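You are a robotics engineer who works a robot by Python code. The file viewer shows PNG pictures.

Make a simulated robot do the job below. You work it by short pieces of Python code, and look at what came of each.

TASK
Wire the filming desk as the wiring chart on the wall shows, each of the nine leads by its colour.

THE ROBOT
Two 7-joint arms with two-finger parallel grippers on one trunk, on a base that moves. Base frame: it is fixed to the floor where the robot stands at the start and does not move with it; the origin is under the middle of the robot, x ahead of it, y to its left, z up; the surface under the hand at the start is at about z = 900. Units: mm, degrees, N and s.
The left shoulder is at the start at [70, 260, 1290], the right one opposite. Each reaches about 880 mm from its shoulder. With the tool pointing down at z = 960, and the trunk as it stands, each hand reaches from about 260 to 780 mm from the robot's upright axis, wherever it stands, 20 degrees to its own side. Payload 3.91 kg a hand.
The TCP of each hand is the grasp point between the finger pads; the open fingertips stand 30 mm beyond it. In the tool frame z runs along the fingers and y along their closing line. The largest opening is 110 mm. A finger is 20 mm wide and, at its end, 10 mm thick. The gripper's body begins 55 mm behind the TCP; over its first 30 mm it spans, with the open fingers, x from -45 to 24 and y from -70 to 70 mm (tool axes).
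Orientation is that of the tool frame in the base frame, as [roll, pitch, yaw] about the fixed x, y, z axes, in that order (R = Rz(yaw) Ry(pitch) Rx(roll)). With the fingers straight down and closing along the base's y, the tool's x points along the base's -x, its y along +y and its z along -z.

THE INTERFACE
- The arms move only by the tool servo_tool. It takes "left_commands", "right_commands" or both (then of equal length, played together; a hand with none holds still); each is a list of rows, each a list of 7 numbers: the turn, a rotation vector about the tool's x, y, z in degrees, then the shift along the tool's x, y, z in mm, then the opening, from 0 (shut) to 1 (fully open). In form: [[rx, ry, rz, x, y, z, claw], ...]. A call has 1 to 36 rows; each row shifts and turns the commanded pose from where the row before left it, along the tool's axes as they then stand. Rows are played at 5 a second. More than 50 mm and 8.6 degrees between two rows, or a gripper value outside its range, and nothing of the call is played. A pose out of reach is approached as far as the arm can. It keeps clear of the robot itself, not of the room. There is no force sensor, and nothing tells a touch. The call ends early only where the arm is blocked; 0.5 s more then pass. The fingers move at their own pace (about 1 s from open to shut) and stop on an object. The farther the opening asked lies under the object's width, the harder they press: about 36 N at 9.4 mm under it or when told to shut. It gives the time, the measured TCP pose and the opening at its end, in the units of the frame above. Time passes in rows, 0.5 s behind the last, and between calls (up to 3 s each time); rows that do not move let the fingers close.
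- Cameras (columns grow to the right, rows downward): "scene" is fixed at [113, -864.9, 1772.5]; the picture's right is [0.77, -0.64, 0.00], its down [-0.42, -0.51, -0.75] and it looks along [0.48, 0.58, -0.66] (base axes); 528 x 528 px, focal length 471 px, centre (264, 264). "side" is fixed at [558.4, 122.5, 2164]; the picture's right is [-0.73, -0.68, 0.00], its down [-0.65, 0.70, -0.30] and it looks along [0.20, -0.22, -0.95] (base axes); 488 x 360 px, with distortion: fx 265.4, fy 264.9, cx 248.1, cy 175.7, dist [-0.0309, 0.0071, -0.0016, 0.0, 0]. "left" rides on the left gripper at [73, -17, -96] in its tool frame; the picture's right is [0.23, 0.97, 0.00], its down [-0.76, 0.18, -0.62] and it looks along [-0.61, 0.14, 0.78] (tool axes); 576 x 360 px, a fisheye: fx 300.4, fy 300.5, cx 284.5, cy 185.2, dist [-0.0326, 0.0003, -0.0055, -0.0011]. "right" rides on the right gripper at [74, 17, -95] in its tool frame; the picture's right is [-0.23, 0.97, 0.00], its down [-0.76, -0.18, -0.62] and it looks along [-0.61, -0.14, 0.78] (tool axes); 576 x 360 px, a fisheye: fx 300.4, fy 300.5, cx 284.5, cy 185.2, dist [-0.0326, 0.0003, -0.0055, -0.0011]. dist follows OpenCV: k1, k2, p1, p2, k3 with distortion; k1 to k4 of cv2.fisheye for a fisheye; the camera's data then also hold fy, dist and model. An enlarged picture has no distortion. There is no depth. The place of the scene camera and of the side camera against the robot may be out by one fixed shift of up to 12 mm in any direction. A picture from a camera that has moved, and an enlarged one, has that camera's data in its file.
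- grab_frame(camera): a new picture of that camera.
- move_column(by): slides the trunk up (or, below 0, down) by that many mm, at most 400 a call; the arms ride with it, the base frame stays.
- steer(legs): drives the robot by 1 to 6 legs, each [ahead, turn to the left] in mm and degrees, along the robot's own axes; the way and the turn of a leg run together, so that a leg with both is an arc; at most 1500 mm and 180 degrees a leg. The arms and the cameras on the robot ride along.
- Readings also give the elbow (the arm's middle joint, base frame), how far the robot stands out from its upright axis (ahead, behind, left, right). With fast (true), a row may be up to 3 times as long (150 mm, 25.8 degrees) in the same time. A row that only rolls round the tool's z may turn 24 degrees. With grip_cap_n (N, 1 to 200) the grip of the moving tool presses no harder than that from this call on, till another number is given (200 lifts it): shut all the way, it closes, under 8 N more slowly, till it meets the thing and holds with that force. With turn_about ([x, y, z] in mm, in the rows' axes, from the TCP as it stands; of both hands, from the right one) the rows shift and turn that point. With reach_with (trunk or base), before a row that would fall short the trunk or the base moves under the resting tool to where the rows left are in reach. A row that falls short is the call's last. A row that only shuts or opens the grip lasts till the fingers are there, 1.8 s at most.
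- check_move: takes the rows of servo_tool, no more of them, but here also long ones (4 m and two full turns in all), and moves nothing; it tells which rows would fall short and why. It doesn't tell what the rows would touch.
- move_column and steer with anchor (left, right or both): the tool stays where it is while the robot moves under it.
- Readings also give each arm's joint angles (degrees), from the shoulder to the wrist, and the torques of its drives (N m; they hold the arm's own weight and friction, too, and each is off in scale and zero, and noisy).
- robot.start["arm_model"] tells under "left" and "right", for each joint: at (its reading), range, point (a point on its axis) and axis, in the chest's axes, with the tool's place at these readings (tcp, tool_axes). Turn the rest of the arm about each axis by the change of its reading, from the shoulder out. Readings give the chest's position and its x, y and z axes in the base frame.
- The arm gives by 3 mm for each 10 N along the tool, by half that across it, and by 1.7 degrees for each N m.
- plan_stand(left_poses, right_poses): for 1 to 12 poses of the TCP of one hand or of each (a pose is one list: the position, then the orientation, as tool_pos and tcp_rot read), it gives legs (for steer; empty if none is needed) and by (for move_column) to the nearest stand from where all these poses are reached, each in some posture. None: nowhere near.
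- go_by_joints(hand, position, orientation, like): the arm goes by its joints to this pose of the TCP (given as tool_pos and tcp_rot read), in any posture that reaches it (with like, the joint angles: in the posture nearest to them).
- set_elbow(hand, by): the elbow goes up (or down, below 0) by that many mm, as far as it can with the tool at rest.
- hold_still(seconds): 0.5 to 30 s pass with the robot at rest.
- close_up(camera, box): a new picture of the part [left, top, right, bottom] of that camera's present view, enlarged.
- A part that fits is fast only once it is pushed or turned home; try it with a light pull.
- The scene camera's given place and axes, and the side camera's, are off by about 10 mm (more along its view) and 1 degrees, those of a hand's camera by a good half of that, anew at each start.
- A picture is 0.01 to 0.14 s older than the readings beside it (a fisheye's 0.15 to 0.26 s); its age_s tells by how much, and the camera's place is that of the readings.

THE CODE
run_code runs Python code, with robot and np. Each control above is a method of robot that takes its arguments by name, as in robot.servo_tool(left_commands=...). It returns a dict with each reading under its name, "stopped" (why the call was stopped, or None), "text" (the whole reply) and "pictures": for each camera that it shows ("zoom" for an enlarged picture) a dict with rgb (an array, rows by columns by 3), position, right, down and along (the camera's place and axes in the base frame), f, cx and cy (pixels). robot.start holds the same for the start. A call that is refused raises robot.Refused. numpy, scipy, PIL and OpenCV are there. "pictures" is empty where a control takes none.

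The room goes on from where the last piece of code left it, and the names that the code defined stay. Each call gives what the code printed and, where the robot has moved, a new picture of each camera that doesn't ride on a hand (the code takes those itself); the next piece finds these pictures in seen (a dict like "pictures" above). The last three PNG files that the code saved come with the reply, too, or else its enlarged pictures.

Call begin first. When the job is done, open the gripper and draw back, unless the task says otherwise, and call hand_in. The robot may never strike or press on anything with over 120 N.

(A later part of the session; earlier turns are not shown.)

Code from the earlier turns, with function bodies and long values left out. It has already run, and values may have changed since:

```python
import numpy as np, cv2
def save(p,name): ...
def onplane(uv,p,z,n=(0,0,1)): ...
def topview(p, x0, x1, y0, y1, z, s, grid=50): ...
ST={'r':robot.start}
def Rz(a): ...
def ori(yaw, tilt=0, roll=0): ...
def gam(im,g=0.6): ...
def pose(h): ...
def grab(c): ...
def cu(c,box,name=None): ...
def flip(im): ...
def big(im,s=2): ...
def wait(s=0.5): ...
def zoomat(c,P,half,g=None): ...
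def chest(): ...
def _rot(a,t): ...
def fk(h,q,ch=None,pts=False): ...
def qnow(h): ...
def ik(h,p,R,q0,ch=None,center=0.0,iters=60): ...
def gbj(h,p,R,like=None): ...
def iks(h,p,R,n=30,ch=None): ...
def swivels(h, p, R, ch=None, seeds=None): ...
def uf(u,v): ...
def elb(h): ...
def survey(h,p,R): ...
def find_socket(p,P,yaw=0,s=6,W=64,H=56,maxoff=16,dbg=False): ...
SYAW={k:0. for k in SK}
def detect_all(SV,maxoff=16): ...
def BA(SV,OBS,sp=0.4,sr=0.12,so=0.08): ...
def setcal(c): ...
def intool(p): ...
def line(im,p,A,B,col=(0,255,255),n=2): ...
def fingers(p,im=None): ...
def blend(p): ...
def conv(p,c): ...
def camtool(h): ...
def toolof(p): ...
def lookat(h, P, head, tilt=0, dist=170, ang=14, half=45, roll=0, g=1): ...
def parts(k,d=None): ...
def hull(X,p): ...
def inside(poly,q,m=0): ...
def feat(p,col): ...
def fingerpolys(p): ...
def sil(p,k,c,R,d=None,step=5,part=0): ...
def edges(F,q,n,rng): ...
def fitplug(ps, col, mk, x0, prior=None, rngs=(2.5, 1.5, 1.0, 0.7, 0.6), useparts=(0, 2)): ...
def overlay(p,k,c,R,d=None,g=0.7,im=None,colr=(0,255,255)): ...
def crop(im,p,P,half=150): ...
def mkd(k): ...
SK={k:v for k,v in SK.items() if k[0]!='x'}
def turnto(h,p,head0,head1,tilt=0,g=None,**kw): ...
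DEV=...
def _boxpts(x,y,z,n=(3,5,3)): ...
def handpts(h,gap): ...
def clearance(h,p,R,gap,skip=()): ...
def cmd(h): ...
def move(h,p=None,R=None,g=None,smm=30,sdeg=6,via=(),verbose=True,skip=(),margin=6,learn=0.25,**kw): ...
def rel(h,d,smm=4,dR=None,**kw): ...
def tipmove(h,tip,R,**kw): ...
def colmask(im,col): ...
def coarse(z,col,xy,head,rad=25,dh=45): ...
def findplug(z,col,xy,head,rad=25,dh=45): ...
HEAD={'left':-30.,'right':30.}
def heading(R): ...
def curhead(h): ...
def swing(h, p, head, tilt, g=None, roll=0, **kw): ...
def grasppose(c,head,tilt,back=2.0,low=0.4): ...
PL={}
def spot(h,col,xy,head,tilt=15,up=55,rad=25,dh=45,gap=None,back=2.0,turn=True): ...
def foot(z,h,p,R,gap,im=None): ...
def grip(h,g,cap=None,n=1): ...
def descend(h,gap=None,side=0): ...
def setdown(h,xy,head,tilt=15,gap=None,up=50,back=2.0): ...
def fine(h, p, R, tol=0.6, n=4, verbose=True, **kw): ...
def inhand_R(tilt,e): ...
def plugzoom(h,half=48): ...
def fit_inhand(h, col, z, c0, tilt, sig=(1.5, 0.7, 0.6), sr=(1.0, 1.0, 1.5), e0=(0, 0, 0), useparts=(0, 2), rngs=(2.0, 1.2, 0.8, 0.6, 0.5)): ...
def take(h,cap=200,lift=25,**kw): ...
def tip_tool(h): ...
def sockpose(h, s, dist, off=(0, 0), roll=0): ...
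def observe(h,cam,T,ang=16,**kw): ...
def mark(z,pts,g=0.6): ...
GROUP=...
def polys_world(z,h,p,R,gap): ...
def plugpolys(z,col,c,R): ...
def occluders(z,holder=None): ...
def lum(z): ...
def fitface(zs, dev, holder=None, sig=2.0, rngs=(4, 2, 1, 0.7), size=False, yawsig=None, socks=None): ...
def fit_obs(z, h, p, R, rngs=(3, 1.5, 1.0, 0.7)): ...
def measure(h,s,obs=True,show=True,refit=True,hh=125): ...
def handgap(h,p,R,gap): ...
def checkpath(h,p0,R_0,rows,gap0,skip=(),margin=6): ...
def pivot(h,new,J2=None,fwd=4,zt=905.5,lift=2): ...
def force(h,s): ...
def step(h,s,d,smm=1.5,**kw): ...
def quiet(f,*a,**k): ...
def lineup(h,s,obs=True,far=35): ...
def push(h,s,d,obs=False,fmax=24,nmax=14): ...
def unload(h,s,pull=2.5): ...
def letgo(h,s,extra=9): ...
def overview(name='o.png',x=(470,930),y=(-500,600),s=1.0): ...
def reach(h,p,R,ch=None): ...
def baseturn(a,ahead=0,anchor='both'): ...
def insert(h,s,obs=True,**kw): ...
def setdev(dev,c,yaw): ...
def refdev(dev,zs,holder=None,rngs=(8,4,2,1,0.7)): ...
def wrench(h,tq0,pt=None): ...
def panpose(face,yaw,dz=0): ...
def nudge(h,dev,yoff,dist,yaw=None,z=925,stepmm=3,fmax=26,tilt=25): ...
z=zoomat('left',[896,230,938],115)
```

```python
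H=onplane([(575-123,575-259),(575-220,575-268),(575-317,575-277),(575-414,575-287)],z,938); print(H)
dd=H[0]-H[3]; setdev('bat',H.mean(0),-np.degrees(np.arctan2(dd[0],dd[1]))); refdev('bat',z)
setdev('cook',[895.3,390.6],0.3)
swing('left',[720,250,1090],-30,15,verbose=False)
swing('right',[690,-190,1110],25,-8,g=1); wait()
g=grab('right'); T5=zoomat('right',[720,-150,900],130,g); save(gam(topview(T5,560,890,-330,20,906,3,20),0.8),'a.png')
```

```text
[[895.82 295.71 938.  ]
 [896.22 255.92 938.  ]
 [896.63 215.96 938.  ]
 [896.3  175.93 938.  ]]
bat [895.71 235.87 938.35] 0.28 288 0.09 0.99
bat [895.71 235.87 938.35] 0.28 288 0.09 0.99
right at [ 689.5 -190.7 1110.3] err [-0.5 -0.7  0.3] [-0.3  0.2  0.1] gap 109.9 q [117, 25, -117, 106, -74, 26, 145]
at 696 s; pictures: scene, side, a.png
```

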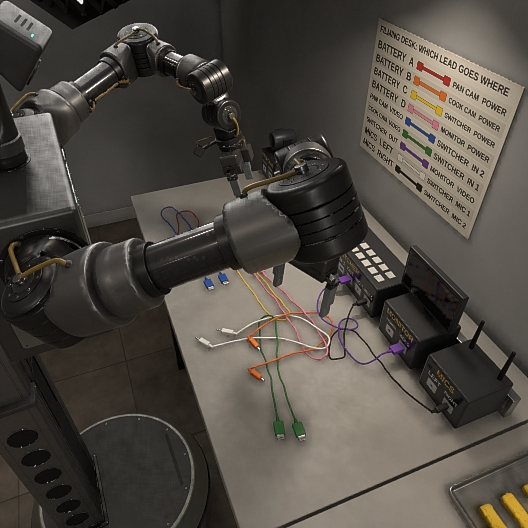

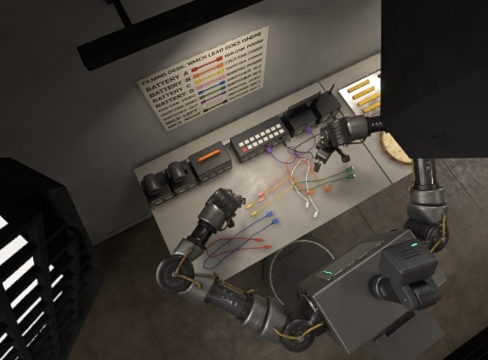

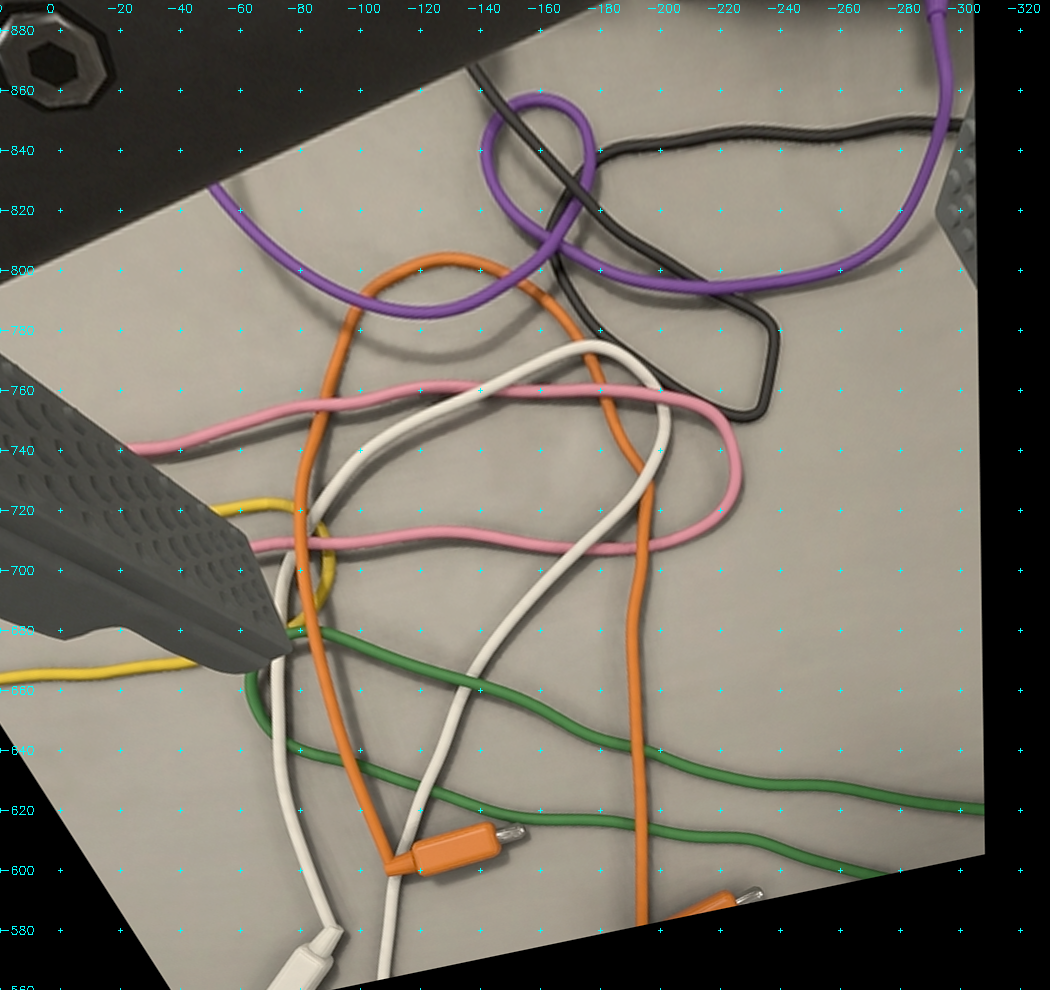

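```python
Ru=ori(100,10); tipu=np.array([759.5,-142,904.0])
quiet(grip,'right',20/110,cap=200)
swing('right',tipu-30*Ru[:,2]+[0,0,45],100,10,verbose=False); wait()
z=zoomat('right',tipu,70); im=flip(foot(z,'right',tipu-30*Ru[:,2],Ru,20))
tipmove('right',tipu+[0,0,15],Ru,smm=10,verbose=False); tipmove('right',tipu,Ru,smm=5)
grip('right',0,cap=15,n=2)
tipmove('right',tipu+[10,-5,50],ori(100,20),smm=6)
wait(); z2=zoomat('left',[700,-140,920],70); sc=grab('scene'); z3=zoomat('scene',[690,-150,920],75,sc)
save(np.hstack([im,gam(flip(z2),.8)]),'a.png'); save(gam(z3,.8),'b.png')
```

```text
right at [ 761.4 -147.4  931.9] err [ 1.  -0.3 -1.6] [-0.1 -0.2 -0. ] gap 19.9 q [97, 22, -126, 88, -49, 12, 61]
right gap 3.5 [ 760.82 -147.51  932.2 ]
right at [ 770.9 -156.6  982. ] err [-0.4  0.5 -0.2] [-0.1 -0.2  0. ] gap 3.5 q [100, 29, -121, 89, -47, 20, 57]
at 707 s; pictures: scene, side, a.png, b.png
```

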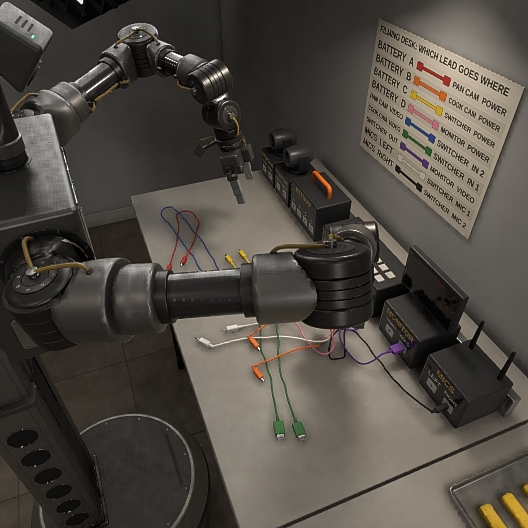

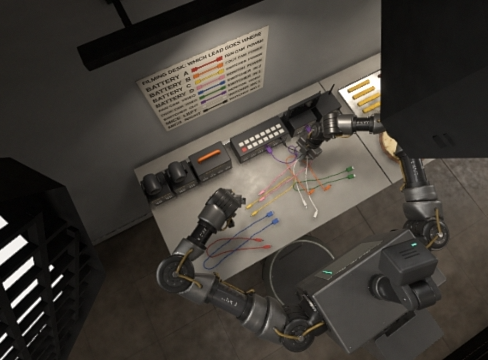

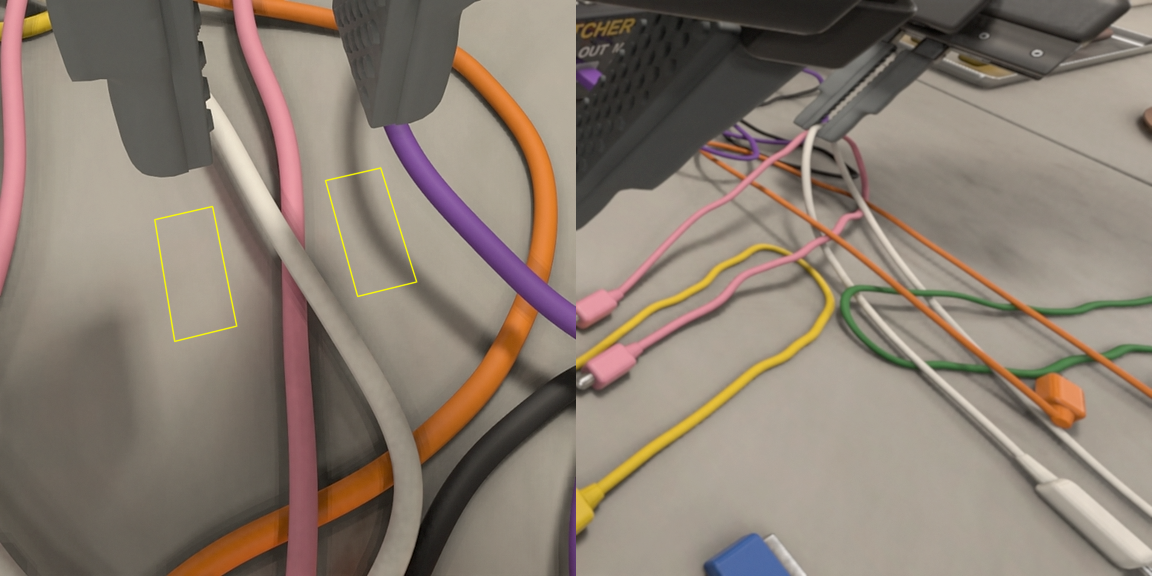

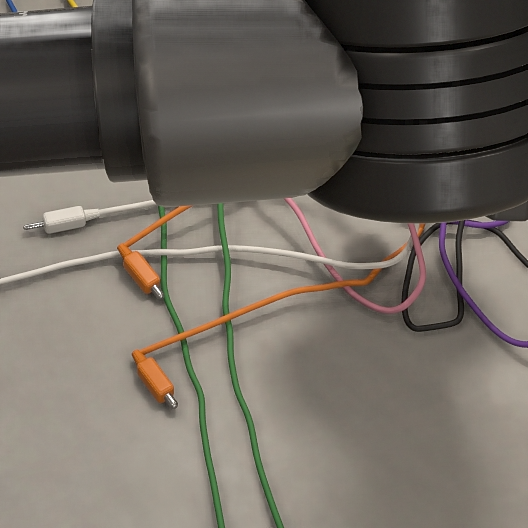

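```python
im=spot('left','orange',[607,-132],-77,tilt=10,dh=25,rad=15); save(im,'a.png'); print(handgap('left',*pose('left'),50))
```

```text
left at [ 609.3 -142.6  988.1] err [ 0.6 -3.   1.4] [-0.   0.2 -0.3] gap 49.5 q [96, -19, -105, 85, -64, 3, 115]
orange coarse [   1.18  609.5  -136.    -74.  ] fit [ 608.9  -134.14  -75.87] 0.102 1.0
28.650894332446715
at 711 s; pictures: scene, side, a.png
```

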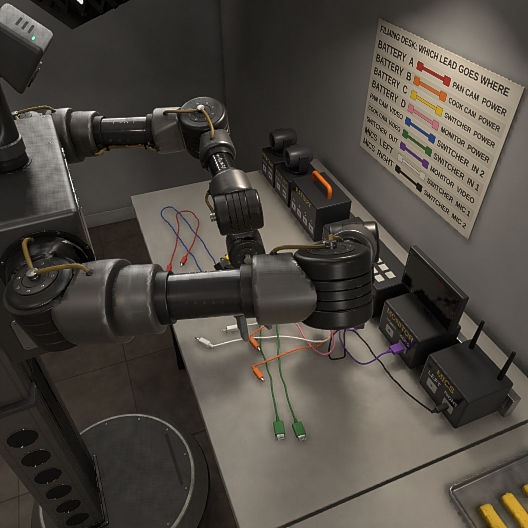

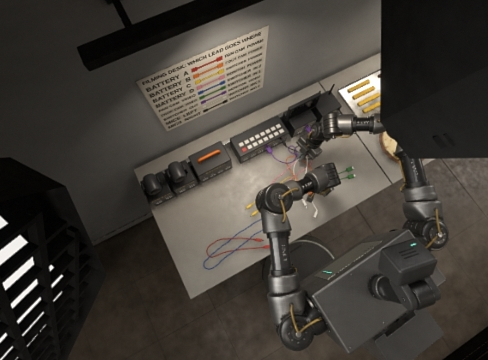

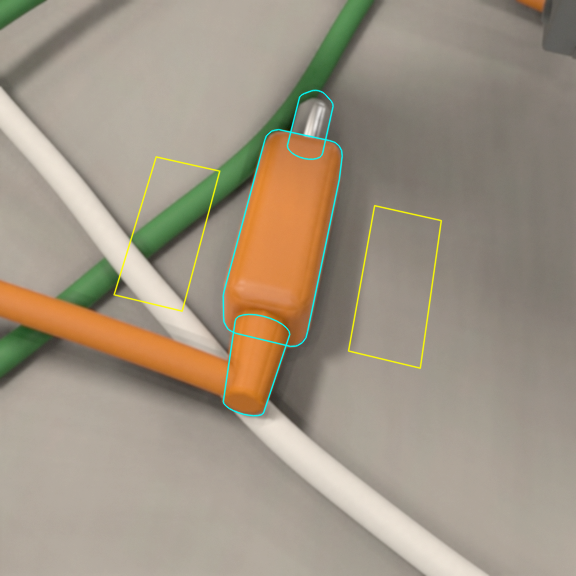

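```python
rel('left',[-10,25,15],smm=10,verbose=False)
baseturn(-7)
P=PL['left']; a=P['a']; R_=ori(a,0); pg=P['c']+Rz(a)@[4,0,0]; pg[2]=936.0
print(reach('left',pg,R_)[:5],handgap('left',pg,R_,18))
quiet(grip,'left',18/110,cap=200)
move('left',pg+[0,0,18],R_,smm=10,skip=('hand',)); HEAD['left']=a
move('left',pg,R_,smm=5,skip=('hand',)); grip('left',0,cap=15,n=2)
z1=plugzoom('left',70)
rel('left',[-25,10,30],smm=6)
z2=plugzoom('left',70); save(np.hstack([gam(flip(z1),.7),gam(flip(z2),.7)]),'a.png')
```

```text
base None [ 191.    0. 1294.] heading -4.0 [array([-0., -0.,  0.]), array([ 0., -0., -0.])] [ 644.  151. 1327.] [ 603. -379. 1329.] []
[(-125, 0, 125), (-110, 4, 116)] 24.56072833081472
left at [ 611.8 -136.6  954.4] err [1.9 1.4 0.4] [-0.2  0.   0.1] gap 18.6 q [93, -18, -110, 82, -70, 5, 118]
left at [ 610.3 -138.8  935.2] err [ 0.4 -0.8 -0.8] [-0.2  0.   0.1] gap 18.6 q [90, -18, -111, 80, -69, 4, 117]
left gap 11.3 [ 609.91 -138.95  935.5 ]
left at [ 583.4 -128.5  967.1] err [-1.5 -0.3  1.3] [-0.2  0.   0.1] gap 11.3 q [93, -17, -108, 90, -71, 3, 124]
at 721 s; pictures: scene, side, a.png
```

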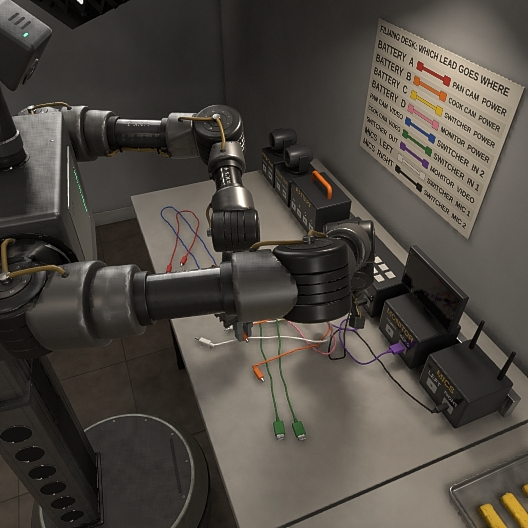

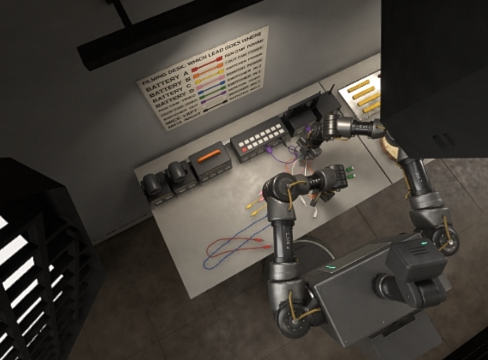

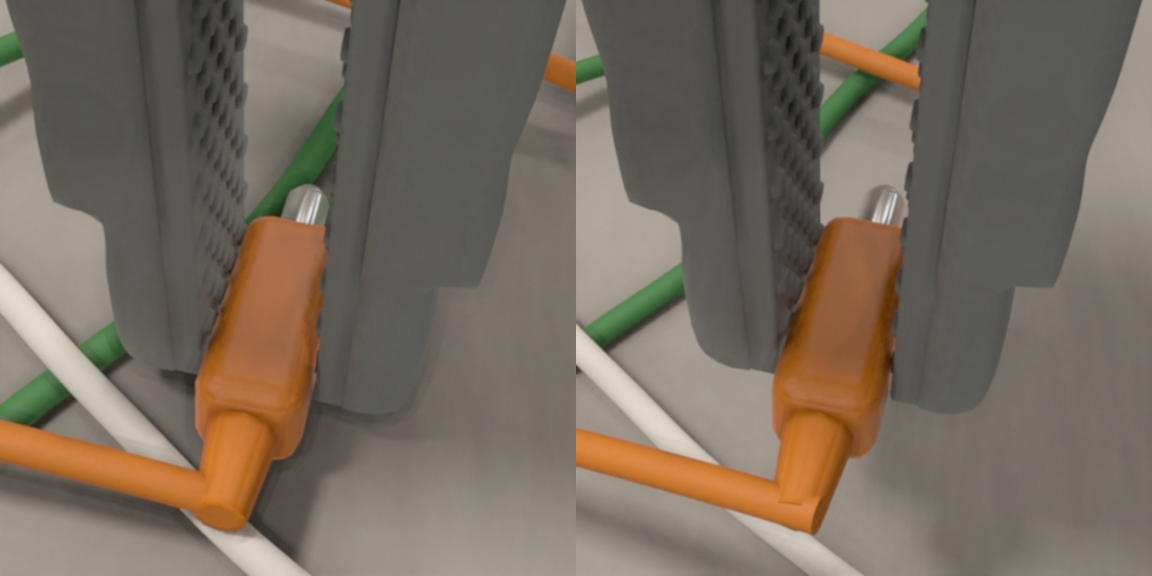

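```python
move('left',[525,-80,985],ori(-76,0),smm=7)
sc=grab('scene'); z3=zoomat('scene',[650,-150,920],85,sc); save(gam(z3,.8),'a.png')
g=grab('right'); save(gam(flip(g),.8),'b.png')
sd=grab('side'); z=zoomat('side',[680,-130,920],40,sd); save(gam(z,.8),'c.png')
```

```text
left at [527.7 -77.7 985.2] err [2.7 2.3 0.2] [-0.2  0.   0.2] gap 11.1 q [98, -13, -106, 111, -71, 1, 141]
at 723 s; pictures: scene, side, a.png, b.png, c.png
```

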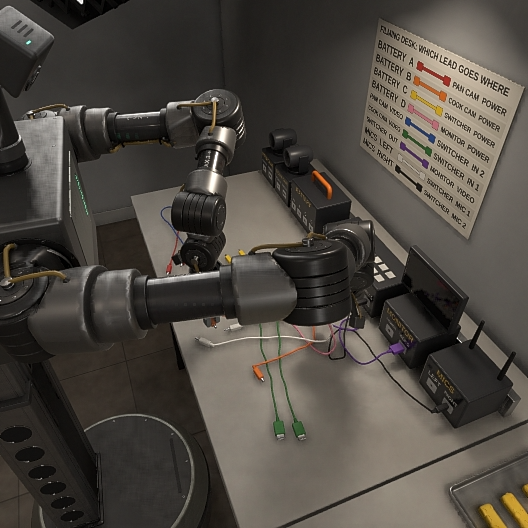

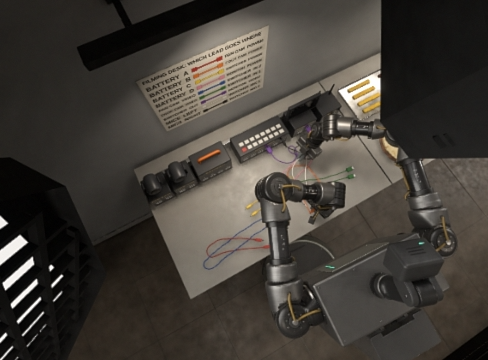

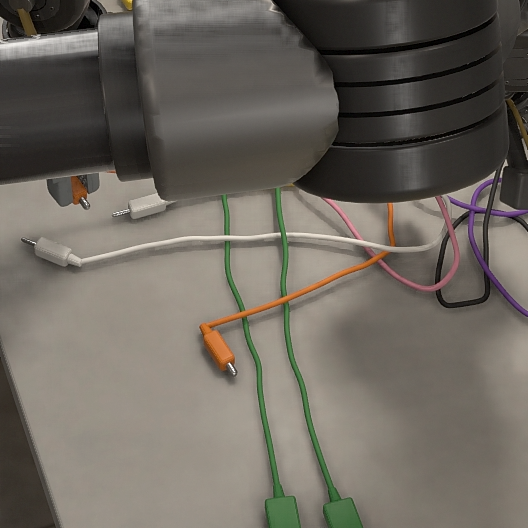

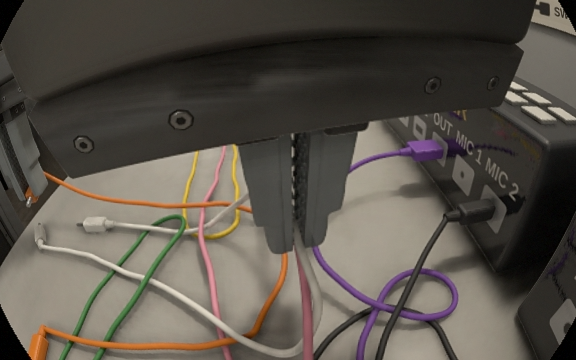

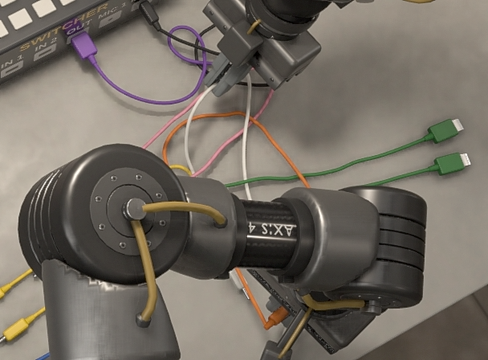

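```python
move('left',[580,40,1010],ori(-76,0),smm=10,verbose=False)
move('left',[690,170,1000],ori(-90,0),smm=9)
sd=grab('side'); z=zoomat('side',[700,-80,920],48,sd); save(gam(z,.8),'a.png')
move('left',[725,250,1000],ori(-90,0),smm=7)
sd=grab('side'); z=zoomat('side',[700,-80,920],48,sd); save(gam(z,.8),'b.png')
g=grab('right'); save(gam(flip(g),.8),'c.png')
```

```text
left at [ 688.6  168.3 1001.3] err [-1.4 -1.7  1.3] [0.1 0.2 0.1] gap 11.2 q [102, 28, -114, 111, -69, 4, 86]
left at [ 725.6  252.2 1002.1] err [0.6 2.2 2.1] [0.1 0.2 0.1] gap 10.9 q [103, 37, -118, 104, -68, 6, 70]
at 734 s; pictures: scene, side, a.png, b.png, c.png
```

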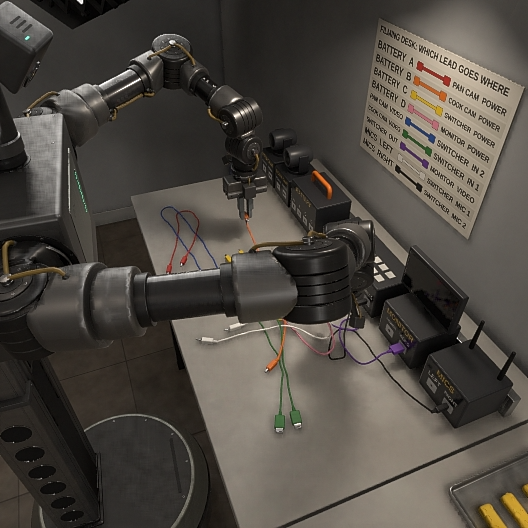

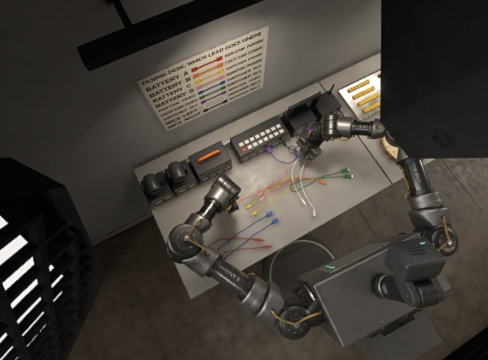

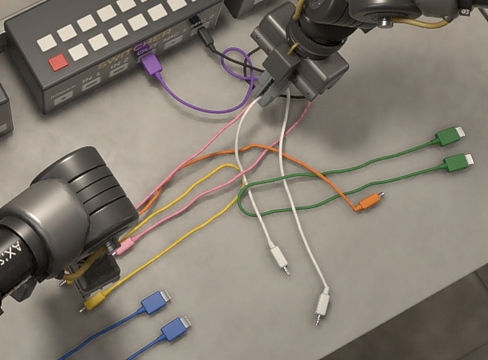

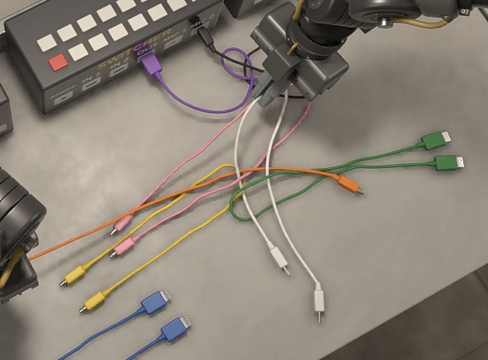

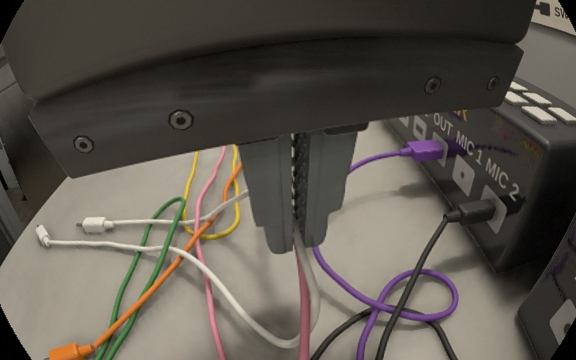

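```python
import inspect
import glob
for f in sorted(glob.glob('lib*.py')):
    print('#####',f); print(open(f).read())
z=overview()
```

```text
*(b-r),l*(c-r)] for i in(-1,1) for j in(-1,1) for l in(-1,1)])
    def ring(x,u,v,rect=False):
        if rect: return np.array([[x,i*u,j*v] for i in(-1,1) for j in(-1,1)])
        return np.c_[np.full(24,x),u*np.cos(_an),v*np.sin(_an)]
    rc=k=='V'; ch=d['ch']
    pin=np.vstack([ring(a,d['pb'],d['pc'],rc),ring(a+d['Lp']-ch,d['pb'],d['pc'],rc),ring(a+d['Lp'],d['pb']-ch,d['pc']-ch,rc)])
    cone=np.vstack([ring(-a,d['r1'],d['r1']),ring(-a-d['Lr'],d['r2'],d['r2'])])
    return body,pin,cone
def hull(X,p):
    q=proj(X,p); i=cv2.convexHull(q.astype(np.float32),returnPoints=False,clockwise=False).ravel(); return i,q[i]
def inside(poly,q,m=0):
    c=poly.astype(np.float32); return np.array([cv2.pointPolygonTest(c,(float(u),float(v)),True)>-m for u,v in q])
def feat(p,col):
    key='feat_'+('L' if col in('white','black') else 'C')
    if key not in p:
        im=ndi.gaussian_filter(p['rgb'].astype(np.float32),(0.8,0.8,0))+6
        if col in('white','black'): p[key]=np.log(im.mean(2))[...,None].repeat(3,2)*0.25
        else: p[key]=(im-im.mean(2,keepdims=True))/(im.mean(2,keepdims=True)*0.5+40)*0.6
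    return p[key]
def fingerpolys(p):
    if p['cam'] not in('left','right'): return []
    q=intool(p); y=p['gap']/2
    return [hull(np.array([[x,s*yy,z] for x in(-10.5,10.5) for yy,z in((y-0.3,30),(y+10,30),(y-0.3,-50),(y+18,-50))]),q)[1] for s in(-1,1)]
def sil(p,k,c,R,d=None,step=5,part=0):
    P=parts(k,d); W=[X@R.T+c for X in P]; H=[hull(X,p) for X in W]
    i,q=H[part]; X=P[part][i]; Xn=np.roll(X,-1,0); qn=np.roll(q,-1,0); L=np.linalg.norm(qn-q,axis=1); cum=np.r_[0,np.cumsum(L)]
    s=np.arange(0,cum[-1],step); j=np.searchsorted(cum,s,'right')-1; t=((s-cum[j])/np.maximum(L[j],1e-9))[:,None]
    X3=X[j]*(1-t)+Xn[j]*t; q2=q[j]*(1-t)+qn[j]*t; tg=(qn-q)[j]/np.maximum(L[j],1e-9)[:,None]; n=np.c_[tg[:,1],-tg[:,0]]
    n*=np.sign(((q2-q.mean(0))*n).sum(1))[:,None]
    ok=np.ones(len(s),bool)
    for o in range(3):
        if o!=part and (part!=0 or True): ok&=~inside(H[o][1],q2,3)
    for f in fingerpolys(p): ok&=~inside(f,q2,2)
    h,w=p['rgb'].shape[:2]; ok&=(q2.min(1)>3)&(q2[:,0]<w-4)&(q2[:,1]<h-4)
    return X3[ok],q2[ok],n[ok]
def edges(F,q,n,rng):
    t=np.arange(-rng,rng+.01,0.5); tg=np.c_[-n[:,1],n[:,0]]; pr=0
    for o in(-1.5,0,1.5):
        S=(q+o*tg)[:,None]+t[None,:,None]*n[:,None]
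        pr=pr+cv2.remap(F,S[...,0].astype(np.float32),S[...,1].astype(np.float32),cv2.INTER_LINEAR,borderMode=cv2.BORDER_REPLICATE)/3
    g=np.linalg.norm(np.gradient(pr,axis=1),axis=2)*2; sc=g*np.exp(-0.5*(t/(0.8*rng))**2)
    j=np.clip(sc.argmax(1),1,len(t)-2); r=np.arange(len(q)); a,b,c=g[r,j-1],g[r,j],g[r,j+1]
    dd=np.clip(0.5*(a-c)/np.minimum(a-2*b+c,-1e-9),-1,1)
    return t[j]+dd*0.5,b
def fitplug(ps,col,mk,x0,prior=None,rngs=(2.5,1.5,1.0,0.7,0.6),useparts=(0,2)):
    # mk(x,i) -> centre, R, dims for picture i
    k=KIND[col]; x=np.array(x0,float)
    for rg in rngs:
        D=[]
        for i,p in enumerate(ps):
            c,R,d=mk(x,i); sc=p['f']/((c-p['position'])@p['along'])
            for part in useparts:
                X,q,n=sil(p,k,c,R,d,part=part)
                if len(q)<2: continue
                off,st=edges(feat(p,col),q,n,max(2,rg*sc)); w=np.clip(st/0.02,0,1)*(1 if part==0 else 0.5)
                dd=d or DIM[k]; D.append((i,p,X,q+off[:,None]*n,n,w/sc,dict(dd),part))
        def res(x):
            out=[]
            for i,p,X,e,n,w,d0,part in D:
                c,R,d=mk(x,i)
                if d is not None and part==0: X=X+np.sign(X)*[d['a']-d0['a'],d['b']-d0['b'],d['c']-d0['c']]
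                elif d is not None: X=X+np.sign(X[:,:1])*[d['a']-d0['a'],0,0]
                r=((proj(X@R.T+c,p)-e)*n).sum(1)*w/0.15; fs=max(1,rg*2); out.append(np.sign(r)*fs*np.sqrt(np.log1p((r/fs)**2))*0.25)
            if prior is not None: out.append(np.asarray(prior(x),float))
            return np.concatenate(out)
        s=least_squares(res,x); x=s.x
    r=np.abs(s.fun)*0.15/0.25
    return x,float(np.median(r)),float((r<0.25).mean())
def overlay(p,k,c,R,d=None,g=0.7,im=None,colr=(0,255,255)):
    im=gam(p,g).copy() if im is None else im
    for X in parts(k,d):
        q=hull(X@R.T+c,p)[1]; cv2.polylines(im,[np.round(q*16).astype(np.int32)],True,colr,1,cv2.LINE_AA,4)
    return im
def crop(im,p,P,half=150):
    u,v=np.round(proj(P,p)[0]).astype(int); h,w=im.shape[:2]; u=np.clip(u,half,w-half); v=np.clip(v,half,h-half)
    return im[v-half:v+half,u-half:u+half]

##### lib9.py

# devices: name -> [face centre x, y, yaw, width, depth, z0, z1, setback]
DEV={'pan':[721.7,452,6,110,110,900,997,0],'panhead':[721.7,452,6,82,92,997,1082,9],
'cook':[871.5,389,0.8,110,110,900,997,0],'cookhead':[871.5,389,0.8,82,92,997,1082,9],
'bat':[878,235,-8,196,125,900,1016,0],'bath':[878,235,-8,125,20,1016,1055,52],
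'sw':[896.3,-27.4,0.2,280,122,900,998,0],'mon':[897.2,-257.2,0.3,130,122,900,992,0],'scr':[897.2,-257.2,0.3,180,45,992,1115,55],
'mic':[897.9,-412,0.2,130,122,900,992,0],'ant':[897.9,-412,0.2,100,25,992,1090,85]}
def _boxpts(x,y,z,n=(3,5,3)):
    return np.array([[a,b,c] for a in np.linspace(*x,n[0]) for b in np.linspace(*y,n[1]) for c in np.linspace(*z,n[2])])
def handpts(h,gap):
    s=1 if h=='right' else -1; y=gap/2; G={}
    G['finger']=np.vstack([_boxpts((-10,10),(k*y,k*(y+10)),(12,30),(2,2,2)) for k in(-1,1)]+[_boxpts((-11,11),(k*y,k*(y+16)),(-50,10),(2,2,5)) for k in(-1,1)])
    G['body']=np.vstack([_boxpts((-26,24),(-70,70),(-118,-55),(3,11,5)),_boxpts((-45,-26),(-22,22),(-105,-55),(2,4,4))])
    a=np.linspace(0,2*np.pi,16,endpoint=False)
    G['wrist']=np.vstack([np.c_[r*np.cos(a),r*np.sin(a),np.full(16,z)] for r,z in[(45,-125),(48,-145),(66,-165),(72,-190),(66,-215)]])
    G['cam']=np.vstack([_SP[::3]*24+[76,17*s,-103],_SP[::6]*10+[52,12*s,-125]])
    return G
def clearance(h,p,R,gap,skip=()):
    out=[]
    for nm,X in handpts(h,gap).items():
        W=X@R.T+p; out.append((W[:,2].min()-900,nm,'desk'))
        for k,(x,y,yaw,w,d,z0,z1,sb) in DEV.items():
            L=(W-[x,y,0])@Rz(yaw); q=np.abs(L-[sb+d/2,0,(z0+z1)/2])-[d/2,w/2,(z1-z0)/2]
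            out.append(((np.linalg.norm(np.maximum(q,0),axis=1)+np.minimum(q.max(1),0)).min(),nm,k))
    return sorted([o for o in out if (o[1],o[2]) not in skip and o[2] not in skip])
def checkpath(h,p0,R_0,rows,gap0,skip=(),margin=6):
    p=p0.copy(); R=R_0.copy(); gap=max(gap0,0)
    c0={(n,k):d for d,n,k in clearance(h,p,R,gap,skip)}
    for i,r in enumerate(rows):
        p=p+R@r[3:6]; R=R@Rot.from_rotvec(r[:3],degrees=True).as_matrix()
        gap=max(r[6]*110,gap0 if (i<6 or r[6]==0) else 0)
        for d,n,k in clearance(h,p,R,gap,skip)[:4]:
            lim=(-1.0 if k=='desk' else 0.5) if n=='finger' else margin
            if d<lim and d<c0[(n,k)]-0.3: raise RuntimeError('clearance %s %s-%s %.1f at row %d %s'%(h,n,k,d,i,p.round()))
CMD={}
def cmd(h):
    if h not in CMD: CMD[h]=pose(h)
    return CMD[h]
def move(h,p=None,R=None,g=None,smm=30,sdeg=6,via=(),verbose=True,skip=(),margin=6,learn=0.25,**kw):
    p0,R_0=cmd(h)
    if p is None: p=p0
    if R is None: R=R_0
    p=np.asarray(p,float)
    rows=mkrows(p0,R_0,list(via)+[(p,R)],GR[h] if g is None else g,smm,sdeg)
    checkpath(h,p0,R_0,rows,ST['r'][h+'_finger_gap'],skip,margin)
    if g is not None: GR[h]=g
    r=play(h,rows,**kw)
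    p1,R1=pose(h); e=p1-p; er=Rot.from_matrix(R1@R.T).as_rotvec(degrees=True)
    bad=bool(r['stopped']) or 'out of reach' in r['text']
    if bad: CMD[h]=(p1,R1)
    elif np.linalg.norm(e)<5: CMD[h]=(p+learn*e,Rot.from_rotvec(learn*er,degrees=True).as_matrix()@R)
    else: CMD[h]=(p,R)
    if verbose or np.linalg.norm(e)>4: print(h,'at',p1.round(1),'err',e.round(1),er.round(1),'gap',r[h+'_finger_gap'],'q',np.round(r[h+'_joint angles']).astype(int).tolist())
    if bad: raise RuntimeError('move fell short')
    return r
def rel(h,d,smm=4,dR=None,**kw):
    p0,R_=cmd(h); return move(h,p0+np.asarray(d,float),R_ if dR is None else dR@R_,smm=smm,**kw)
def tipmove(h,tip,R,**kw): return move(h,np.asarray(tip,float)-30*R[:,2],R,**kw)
at 734 s; pictures: o.png
```

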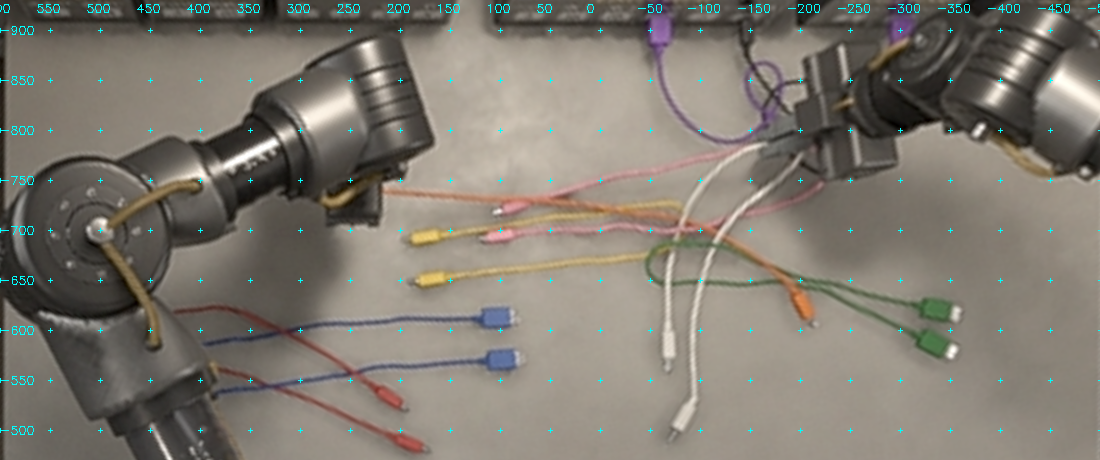

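```python
import glob,re
txt={f:open(f).read() for f in glob.glob('lib*.py')}
print({f:len(t) for f,t in txt.items()})
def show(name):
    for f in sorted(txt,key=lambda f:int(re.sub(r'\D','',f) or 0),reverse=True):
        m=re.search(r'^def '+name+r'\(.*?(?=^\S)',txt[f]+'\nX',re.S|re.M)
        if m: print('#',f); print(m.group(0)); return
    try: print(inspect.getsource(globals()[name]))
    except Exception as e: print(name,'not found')
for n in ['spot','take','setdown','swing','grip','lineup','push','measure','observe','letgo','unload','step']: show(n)
```

```text
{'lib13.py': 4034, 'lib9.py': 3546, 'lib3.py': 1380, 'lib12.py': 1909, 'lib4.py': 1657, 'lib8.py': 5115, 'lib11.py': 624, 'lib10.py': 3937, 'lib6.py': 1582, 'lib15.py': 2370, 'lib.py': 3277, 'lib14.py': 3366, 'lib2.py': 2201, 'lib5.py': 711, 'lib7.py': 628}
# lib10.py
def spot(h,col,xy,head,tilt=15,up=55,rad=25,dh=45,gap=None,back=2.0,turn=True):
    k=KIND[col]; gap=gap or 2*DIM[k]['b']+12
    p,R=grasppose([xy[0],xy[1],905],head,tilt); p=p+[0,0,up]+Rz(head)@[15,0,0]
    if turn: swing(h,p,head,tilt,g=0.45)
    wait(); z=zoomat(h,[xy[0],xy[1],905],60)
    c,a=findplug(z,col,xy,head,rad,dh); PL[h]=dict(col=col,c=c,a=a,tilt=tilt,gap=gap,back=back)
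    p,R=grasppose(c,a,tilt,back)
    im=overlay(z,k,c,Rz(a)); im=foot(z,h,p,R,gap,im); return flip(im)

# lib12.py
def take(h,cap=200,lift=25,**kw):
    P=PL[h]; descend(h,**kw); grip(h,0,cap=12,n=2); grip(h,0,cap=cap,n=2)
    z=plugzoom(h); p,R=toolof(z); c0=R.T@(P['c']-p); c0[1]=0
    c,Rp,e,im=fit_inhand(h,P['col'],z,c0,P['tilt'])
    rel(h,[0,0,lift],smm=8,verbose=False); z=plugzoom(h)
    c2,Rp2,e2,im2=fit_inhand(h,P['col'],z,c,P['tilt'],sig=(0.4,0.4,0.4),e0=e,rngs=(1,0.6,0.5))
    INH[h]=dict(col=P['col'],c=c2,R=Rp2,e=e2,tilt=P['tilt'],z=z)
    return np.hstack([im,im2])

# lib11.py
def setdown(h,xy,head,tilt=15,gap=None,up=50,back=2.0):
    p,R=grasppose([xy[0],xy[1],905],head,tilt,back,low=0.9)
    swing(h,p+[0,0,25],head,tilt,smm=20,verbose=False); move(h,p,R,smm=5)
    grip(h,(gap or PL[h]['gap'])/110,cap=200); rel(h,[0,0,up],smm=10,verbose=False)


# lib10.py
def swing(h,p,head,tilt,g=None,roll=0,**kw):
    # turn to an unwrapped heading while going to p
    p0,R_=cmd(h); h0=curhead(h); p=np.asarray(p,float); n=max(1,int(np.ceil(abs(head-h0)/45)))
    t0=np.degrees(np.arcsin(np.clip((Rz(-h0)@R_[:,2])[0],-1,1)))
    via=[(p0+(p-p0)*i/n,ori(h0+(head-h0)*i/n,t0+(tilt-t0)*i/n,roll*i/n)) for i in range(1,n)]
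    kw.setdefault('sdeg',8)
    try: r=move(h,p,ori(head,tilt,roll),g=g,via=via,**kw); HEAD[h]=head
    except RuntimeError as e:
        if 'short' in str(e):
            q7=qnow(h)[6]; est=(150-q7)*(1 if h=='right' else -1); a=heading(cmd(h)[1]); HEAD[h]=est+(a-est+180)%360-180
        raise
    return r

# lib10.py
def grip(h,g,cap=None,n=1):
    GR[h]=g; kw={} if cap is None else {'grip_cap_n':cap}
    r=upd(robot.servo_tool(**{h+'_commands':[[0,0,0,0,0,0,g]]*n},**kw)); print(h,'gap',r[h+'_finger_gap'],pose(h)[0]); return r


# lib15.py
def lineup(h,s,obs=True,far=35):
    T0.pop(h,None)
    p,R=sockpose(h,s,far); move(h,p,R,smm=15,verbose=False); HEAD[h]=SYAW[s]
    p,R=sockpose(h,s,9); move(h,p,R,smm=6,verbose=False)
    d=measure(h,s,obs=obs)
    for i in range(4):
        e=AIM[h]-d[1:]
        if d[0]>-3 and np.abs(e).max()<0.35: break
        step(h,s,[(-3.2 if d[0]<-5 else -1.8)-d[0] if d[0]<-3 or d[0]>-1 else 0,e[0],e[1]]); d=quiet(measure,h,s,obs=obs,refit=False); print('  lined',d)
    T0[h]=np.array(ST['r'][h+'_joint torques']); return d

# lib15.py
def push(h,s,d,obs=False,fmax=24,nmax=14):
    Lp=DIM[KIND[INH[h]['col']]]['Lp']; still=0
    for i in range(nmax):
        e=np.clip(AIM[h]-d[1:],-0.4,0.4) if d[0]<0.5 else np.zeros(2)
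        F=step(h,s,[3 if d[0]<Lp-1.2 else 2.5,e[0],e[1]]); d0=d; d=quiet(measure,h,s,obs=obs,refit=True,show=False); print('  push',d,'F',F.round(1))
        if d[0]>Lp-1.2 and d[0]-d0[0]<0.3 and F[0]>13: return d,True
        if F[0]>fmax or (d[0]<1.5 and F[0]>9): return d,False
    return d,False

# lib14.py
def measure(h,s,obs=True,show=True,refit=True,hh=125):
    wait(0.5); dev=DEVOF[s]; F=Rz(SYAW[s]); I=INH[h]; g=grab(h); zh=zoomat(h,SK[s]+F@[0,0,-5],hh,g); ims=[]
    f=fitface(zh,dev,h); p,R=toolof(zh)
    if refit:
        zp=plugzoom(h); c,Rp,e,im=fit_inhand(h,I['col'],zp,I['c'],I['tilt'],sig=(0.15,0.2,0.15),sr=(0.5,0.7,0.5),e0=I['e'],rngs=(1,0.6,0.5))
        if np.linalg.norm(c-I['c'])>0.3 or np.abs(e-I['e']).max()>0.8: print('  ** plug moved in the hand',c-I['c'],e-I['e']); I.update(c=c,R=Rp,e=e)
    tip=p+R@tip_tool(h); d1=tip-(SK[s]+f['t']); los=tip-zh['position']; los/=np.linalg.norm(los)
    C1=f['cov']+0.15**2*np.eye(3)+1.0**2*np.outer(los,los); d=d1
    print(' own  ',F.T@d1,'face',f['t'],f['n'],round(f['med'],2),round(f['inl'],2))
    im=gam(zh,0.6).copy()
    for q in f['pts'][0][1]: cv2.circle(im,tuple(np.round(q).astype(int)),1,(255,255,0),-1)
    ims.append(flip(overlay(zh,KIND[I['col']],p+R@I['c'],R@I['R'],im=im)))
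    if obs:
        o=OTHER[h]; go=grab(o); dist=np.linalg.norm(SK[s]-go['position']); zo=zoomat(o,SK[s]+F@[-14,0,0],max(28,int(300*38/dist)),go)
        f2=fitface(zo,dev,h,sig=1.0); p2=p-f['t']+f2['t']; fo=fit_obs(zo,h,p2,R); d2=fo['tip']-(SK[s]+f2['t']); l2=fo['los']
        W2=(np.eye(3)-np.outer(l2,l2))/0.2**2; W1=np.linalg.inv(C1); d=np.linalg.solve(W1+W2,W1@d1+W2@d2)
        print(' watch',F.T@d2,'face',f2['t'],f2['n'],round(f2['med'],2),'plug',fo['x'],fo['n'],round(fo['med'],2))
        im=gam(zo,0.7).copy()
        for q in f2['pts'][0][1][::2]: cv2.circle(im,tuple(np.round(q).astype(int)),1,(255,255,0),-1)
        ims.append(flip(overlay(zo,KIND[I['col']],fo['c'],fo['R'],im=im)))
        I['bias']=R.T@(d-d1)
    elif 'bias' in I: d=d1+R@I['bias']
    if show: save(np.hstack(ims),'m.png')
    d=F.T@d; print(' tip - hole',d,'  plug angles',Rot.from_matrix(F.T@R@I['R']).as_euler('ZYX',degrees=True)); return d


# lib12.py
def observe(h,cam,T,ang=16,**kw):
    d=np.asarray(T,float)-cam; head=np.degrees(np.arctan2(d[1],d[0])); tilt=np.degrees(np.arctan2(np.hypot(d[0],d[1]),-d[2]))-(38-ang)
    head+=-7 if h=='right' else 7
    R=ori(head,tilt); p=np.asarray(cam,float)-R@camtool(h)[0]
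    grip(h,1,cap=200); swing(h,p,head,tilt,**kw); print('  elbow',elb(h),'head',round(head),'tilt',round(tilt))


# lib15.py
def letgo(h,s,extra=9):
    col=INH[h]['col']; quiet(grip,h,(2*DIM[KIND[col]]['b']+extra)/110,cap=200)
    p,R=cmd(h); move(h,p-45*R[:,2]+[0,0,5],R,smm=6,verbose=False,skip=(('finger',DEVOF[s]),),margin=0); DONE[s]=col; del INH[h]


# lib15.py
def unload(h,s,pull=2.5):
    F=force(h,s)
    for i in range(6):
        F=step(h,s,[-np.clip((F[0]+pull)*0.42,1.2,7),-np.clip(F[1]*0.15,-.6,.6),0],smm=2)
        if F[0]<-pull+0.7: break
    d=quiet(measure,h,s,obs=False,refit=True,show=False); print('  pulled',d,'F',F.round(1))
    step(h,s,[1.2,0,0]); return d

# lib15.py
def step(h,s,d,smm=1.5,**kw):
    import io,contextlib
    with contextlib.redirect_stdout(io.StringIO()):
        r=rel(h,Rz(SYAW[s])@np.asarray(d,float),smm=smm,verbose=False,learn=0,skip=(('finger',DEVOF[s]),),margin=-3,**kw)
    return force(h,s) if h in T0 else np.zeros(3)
at 734 s; pictures: none, as the robot has not moved
```

```python
print(pose('left')[0],pose('right')[0],HEAD)
move('left',[725,290,1075],smm=10)
z=overview()
zz=zoomat('scene',[660,-130,910],60); save(gam(zz,0.8),'a.png')
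```

```text
[ 725.58  252.16 1002.1 ] [ 771.05 -156.64  982.4 ] {'left': np.float64(-75.87032495609921), 'right': 100}
left at [ 724.5  288.6 1077.7] err [-0.5 -1.4  2.7] [-0.2  0.   0.2] gap 10.9 q [114, 42, -118, 106, -74, 14, 66]
at 736 s; pictures: scene, side, o.png, a.png
```

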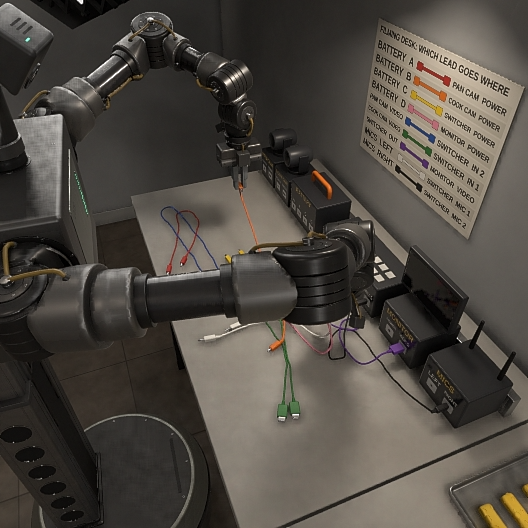

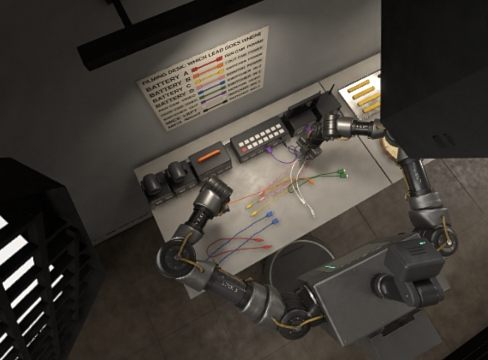

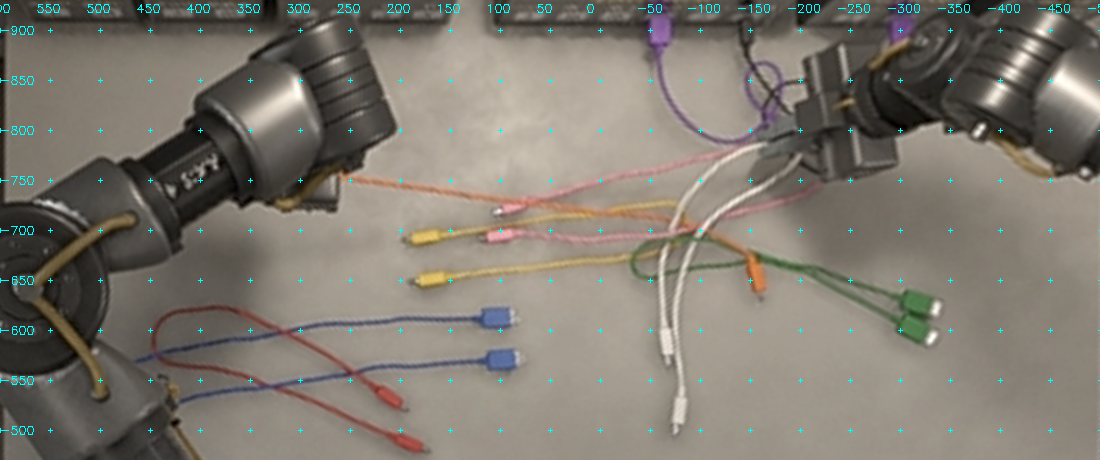

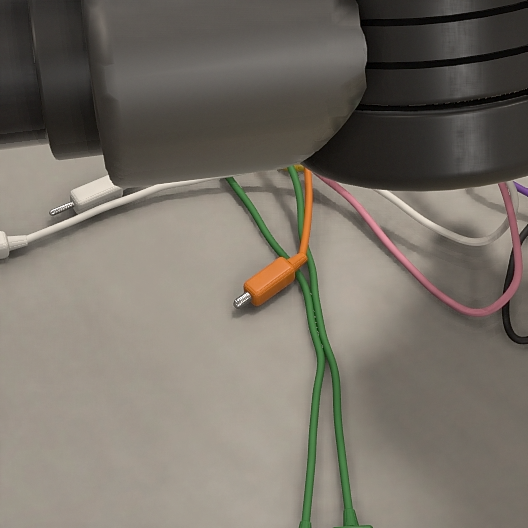

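```python
zz=zoomat('scene',[670,-150,910],25); save(gam(zz,0.8),'a.png')
g=grab('right'); save(gam(g,0.7),'b.png')
zz=zoomat('side',[680,-120,910],22); save(gam(zz,0.8),'c.png')
```

```text
at 736 s; pictures: a.png, b.png, c.png
```

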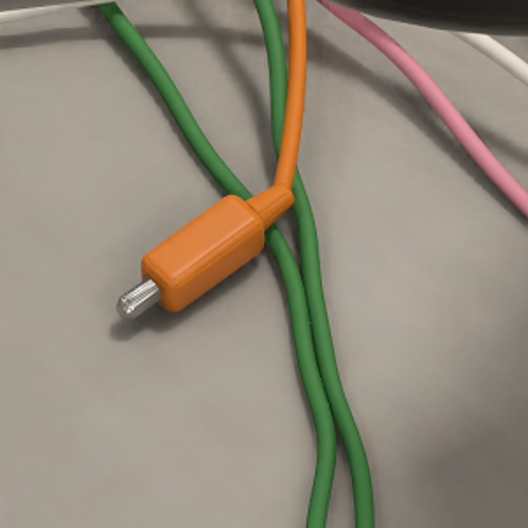

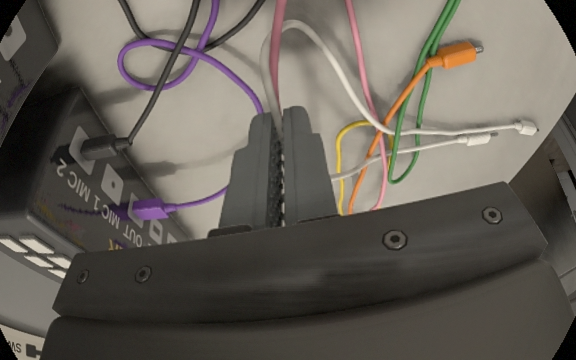

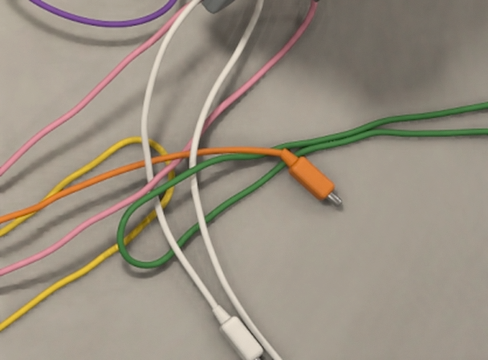

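```python
z=cu('right',[320,60,460,220]); save(gam(z,0.7),'a.png')
zz=zoomat('side',[700,-85,920],10); save(gam(zz,0.8),'c.png')
g=grab('left'); save(gam(g,0.7),'b.png')
```

```text
at 736 s; pictures: a.png, c.png, b.png
```

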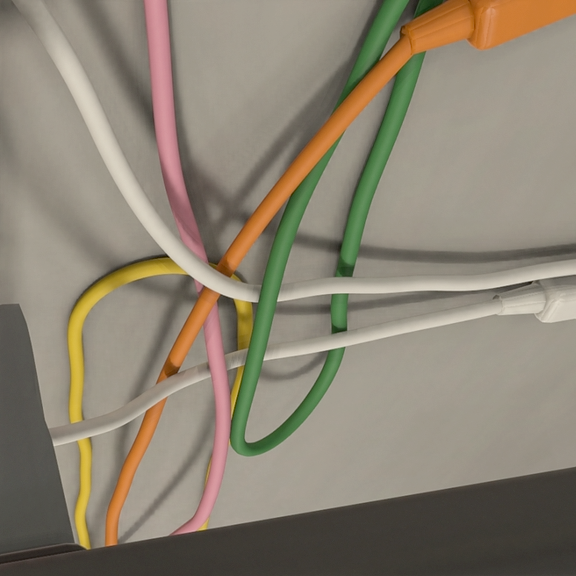

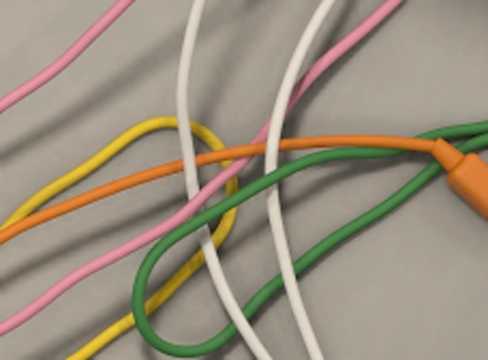

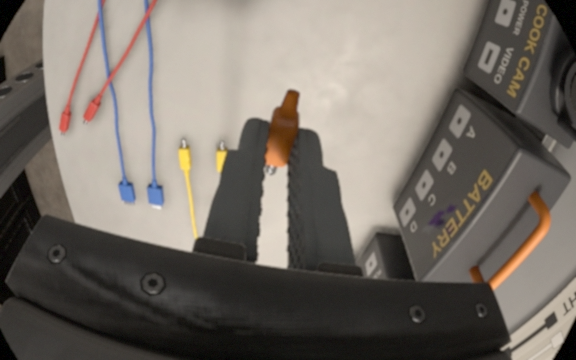

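```python
move('left',[735,335,1100],smm=8)
zz=zoomat('side',[680,-100,910],26); save(gam(zz,0.8),'c.png')
z=cu('right',[300,20,540,260]); save(gam(z,0.7),'a.png')
```

```text
left at [ 735.2  335.2 1101.8] err [0.2 0.2 1.8] [-0.2  0.   0.1] gap 10.9 q [120, 44, -125, 102, -73, 18, 57]
at 738 s; pictures: scene, side, c.png, a.png
```

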